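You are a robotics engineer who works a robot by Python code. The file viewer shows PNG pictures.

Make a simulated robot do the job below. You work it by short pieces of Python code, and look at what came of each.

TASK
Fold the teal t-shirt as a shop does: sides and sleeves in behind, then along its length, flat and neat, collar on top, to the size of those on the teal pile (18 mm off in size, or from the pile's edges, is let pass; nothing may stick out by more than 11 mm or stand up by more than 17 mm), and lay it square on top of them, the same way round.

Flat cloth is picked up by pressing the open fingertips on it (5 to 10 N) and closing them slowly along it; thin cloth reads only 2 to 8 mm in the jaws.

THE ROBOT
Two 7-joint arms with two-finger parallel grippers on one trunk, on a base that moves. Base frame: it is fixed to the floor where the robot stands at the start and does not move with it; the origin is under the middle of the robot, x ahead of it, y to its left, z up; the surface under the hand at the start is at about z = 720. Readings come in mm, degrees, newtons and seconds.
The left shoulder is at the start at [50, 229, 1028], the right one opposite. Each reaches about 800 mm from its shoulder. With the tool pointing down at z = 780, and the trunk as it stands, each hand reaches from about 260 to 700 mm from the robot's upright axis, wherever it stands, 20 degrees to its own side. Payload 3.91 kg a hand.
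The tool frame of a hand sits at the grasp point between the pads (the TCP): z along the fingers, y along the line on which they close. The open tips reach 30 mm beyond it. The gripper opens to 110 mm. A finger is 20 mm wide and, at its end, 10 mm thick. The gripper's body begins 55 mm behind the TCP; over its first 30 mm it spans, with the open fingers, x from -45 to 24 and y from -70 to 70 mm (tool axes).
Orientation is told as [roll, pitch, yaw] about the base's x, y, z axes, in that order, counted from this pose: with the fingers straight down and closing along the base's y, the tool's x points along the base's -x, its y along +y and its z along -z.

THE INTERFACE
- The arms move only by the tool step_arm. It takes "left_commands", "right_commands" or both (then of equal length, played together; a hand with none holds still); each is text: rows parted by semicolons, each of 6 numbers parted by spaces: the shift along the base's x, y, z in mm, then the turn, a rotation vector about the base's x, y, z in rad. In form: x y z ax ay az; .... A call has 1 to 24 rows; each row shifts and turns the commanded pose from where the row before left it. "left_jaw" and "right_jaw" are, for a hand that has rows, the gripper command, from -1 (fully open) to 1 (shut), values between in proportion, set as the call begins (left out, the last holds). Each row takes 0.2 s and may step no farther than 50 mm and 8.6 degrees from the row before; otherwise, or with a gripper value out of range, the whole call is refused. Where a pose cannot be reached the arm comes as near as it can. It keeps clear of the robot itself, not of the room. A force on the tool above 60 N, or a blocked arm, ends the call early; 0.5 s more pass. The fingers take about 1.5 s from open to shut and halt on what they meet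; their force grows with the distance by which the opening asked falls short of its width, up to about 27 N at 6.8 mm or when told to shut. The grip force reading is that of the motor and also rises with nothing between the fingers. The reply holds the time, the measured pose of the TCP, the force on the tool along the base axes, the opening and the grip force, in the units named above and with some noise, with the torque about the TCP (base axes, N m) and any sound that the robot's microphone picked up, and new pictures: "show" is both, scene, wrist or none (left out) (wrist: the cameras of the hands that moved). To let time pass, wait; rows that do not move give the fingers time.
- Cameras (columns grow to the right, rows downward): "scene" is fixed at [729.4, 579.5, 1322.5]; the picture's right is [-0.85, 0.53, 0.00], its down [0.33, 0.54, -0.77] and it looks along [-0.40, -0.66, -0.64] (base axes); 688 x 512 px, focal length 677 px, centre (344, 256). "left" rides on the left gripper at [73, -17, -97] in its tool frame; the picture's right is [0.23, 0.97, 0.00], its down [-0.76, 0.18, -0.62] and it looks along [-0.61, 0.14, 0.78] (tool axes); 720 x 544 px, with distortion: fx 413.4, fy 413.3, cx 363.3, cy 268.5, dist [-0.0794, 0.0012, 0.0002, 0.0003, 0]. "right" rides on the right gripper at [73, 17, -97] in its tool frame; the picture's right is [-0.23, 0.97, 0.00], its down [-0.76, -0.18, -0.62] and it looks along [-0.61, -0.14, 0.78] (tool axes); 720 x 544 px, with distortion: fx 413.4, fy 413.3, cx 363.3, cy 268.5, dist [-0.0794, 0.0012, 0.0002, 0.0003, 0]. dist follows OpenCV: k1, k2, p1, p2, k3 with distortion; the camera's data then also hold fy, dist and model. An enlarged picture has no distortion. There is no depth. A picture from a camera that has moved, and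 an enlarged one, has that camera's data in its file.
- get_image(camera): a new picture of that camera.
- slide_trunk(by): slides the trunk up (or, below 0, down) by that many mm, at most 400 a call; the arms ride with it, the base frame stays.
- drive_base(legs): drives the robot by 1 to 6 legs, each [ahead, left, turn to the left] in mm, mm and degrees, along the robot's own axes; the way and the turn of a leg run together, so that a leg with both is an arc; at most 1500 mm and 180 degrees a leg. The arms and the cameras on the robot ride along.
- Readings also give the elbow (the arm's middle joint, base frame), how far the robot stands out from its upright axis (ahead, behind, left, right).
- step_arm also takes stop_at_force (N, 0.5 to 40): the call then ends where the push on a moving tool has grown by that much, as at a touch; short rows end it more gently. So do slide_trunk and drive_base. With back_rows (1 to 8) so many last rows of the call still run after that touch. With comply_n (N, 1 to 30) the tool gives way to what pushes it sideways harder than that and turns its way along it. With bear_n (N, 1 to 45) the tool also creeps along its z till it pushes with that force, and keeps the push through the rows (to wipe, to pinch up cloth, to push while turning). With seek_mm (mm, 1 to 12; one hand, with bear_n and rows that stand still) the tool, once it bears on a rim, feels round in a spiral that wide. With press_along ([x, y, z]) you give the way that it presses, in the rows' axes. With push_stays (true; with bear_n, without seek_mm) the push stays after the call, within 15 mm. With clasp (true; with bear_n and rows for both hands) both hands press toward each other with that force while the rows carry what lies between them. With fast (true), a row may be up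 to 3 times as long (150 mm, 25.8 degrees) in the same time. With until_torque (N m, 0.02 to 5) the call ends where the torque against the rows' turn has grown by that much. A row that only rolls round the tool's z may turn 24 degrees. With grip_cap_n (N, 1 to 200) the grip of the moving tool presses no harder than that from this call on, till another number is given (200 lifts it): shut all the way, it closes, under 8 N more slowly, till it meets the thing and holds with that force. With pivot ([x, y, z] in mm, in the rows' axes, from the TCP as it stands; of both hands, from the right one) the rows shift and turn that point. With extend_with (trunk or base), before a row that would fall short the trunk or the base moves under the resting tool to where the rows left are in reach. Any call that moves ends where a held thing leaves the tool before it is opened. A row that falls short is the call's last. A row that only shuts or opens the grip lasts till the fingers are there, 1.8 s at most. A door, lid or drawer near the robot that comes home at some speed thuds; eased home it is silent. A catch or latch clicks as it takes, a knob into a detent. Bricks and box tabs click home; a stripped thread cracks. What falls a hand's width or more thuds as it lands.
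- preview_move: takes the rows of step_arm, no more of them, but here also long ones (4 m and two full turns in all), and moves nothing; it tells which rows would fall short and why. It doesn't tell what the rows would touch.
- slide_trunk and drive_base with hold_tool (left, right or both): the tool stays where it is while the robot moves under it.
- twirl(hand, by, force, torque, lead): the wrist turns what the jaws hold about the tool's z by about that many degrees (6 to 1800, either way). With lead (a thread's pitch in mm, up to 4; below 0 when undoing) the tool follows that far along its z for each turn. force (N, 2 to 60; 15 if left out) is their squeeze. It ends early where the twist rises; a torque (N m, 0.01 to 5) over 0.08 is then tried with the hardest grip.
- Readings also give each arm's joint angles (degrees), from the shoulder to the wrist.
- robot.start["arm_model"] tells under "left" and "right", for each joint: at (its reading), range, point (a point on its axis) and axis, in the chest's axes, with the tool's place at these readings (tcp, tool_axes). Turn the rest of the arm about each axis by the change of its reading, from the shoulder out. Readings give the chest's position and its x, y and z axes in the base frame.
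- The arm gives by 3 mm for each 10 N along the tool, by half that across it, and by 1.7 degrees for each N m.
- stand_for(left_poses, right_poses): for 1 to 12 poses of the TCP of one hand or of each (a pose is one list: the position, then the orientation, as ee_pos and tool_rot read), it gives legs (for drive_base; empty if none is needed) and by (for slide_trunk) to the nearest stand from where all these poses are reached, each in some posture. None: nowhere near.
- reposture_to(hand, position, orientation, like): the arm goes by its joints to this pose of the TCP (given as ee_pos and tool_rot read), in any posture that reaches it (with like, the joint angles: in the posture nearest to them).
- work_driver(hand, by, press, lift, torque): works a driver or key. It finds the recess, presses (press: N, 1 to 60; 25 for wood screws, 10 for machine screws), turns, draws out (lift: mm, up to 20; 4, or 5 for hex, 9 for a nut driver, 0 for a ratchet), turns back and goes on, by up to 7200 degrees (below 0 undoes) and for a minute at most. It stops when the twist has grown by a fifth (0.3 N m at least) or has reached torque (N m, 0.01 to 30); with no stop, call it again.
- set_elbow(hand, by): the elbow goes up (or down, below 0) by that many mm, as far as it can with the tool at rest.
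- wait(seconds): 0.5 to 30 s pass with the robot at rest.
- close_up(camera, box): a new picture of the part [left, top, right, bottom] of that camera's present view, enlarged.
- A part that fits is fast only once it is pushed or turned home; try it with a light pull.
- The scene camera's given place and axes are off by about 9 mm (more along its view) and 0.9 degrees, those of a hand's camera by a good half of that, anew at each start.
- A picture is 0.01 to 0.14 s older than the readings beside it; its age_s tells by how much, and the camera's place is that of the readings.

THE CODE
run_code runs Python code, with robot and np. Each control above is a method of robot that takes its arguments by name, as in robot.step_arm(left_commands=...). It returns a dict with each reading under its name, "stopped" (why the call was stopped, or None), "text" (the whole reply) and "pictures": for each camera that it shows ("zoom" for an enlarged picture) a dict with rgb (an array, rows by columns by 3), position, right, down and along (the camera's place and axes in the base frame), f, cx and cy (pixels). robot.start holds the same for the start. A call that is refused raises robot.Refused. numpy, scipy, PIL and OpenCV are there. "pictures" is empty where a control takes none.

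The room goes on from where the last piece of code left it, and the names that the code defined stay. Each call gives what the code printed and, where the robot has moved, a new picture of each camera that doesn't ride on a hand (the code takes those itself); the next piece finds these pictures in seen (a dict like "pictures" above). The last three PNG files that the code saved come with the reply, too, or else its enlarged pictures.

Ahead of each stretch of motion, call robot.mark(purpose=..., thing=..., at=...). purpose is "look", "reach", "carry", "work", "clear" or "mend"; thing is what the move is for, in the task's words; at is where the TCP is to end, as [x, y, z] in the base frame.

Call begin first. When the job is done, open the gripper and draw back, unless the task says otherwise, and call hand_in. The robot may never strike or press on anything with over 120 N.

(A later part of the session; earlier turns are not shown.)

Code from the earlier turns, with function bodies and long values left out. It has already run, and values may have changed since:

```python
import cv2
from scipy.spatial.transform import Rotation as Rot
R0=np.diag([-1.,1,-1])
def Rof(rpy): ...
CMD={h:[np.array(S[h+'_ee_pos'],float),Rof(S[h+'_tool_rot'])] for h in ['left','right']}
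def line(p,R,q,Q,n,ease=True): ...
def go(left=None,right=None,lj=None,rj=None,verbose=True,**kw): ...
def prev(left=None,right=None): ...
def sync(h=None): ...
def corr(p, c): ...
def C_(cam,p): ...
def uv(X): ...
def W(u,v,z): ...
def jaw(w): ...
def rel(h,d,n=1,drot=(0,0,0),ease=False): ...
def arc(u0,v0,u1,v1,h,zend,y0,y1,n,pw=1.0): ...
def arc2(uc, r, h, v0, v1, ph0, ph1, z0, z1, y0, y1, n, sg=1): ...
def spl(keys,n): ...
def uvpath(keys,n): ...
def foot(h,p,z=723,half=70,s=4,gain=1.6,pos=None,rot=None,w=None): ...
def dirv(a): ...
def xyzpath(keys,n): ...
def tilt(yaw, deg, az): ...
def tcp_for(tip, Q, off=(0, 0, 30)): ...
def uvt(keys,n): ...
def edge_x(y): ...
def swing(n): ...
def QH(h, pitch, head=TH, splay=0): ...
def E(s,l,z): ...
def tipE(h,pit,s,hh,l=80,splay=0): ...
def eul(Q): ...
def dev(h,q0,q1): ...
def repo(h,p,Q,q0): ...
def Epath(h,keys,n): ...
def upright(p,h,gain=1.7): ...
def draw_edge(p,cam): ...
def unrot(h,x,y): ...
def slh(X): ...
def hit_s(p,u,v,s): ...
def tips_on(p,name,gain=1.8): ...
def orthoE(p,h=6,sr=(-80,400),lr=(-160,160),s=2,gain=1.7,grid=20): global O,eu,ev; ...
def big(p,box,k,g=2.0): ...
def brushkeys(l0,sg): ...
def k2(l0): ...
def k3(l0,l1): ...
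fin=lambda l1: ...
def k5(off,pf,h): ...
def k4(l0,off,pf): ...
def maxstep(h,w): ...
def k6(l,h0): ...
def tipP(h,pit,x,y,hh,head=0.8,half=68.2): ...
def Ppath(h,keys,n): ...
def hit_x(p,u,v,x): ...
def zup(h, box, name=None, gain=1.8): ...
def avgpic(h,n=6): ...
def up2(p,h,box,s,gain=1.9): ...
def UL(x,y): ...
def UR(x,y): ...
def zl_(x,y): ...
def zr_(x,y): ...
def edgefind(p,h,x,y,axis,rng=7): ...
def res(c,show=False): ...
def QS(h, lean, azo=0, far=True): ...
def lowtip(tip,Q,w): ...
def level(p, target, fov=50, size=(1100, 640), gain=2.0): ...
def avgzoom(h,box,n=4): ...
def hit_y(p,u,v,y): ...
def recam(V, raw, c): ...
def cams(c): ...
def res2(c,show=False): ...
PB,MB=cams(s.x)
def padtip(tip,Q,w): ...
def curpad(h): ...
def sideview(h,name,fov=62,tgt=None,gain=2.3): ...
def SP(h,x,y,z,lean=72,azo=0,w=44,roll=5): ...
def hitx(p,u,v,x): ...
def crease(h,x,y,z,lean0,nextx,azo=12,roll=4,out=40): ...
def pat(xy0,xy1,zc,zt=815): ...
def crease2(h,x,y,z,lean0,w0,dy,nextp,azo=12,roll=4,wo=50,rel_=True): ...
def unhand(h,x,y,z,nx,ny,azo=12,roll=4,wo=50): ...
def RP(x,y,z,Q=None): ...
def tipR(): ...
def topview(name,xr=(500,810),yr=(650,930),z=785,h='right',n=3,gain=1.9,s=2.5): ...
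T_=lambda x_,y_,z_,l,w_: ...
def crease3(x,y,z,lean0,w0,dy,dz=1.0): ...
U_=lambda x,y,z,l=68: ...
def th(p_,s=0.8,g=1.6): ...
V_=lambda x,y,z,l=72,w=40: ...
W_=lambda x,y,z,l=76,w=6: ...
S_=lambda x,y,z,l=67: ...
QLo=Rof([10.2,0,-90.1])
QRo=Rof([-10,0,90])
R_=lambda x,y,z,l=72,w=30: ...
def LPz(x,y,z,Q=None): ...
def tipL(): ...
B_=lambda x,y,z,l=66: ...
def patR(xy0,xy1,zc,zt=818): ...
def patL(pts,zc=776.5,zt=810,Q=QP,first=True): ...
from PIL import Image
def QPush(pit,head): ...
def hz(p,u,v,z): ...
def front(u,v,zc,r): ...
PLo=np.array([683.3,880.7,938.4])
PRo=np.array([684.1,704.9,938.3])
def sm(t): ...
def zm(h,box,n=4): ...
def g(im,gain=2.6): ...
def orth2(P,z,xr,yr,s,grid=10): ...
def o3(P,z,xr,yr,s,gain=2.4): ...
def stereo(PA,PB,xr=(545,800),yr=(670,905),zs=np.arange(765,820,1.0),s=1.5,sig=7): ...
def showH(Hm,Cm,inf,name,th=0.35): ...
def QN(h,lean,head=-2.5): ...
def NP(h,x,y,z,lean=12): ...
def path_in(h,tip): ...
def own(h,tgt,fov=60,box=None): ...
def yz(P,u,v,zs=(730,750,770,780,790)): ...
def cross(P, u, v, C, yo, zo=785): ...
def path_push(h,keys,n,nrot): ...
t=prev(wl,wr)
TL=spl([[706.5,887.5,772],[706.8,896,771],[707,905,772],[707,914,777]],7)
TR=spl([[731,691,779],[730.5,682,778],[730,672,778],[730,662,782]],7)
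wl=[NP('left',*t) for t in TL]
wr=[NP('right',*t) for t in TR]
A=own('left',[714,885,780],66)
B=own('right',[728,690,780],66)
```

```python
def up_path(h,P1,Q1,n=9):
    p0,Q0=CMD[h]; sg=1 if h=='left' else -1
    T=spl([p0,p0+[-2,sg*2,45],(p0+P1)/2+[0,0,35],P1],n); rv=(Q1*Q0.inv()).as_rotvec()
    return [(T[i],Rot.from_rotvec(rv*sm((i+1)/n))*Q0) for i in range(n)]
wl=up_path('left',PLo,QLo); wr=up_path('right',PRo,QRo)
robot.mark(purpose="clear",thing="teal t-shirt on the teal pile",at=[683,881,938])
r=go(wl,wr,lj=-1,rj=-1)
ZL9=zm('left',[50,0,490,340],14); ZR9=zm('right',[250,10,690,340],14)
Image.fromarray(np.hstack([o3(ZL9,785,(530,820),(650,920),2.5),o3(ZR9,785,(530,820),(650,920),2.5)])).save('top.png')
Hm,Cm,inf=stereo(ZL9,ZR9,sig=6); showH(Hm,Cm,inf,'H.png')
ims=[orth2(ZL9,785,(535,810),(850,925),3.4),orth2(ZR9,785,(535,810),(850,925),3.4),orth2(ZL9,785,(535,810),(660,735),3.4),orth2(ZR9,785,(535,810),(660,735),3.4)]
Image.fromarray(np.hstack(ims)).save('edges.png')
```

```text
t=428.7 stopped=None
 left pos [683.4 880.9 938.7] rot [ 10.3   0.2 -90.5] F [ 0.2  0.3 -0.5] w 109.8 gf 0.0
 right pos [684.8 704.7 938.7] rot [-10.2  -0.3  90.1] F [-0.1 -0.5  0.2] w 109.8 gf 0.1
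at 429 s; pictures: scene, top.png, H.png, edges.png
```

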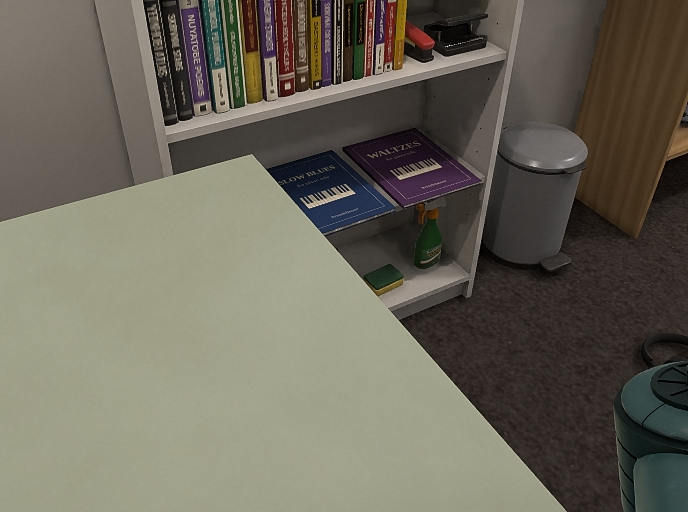

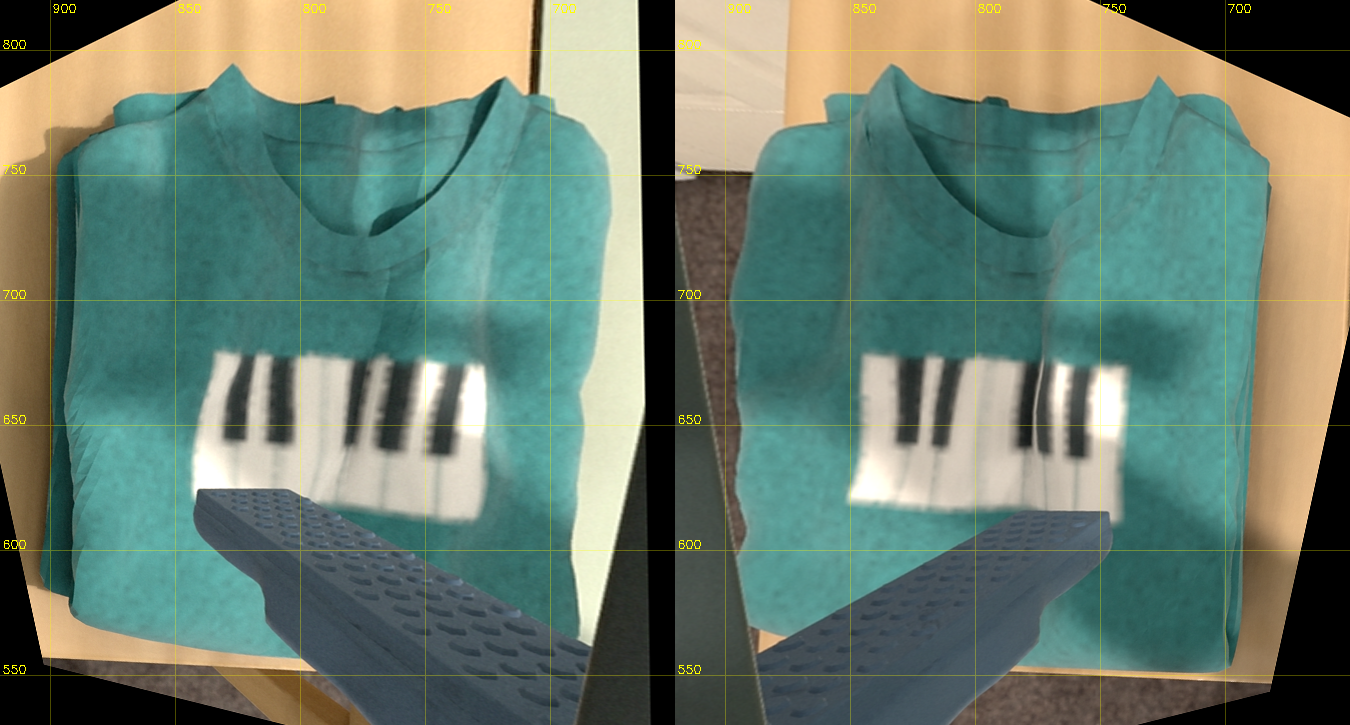

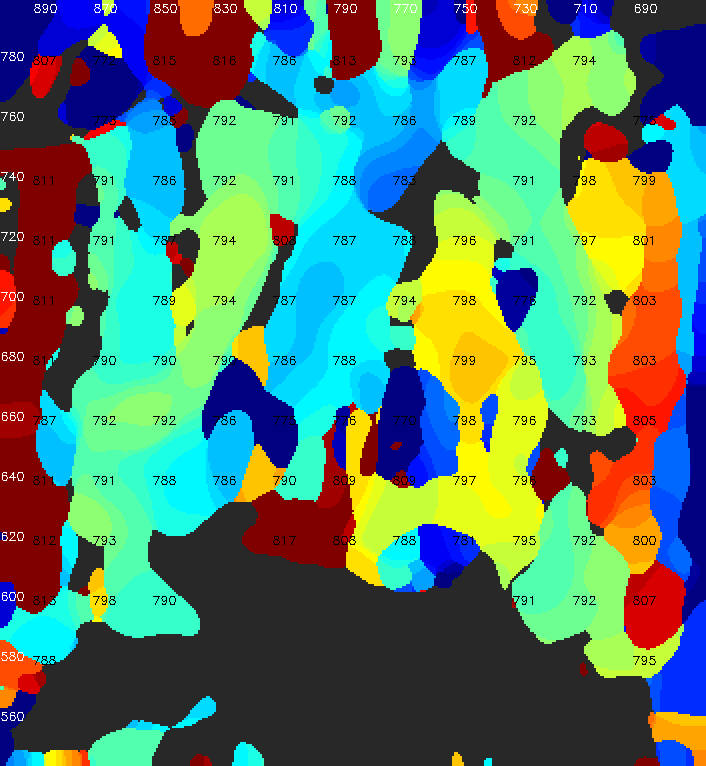

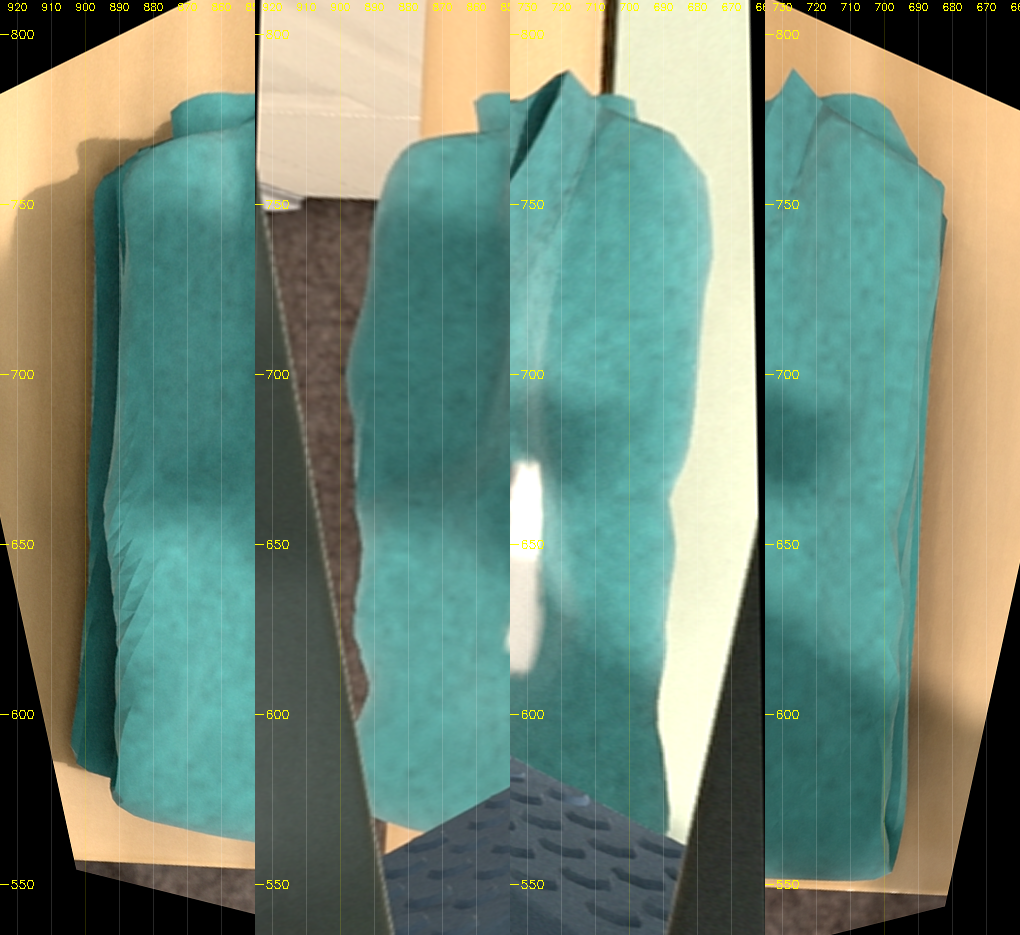

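```python
sync()
QLe=Rot.from_euler('y',-10,degrees=True)*Rof([0,0,-70]); QRe=Rot.from_euler('y',-10,degrees=True)*Rof([0,0,70])
wl=line(*CMD['left'],[480,930,960],QLe,9); wr=line(*CMD['right'],[480,660,960],QRe,9)
t=prev(wl,wr); print(t); assert 'every row' in t
robot.mark(purpose="clear",thing="teal t-shirt on the teal pile",at=[480,930,960])
r=go(wl,wr)
out=[]
for h in ('left','right'):
    P_=corr(avgpic(h,5),MB[h]); out.append(level(P_,[665,790,775],60,(700,560),2.2)['rgb'])
Image.fromarray(np.hstack(out)).save('final.png')
```

```text
every row is in reach
t=430.9 stopped=None
 left pos [479.9 930.5 960.6] rot [  9.5  -3.7 -70.1] F [ 0.2  0.2 -0.5] w 109.8 gf 0.0
 right pos [480.6 660.1 960.2] rot [-9.  -3.2 70.3] F [ 0.4 -0.8  0.2] w 109.8 gf 0.0
at 431 s; pictures: scene, final.png
```

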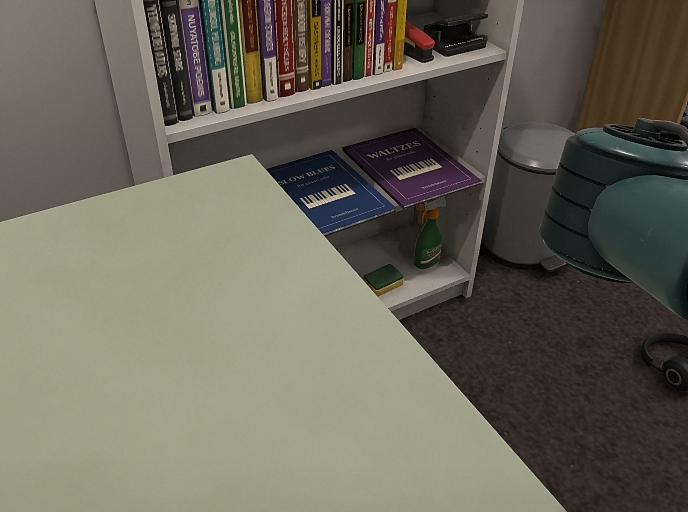

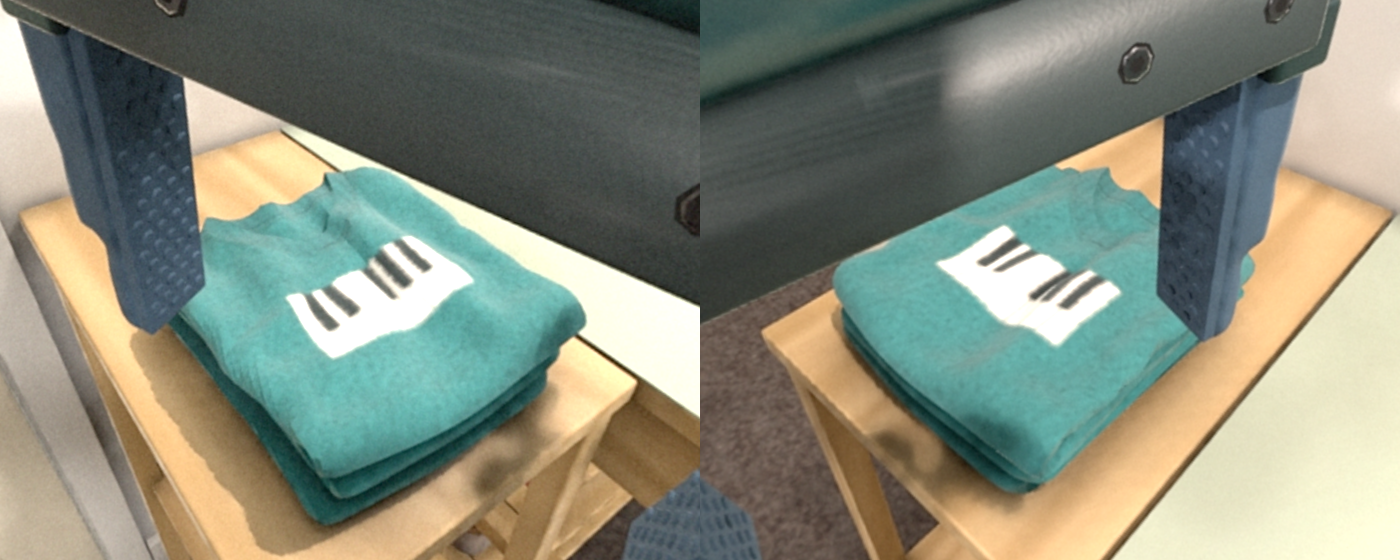

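Request:
hand_in()

```text
Handed in.
```

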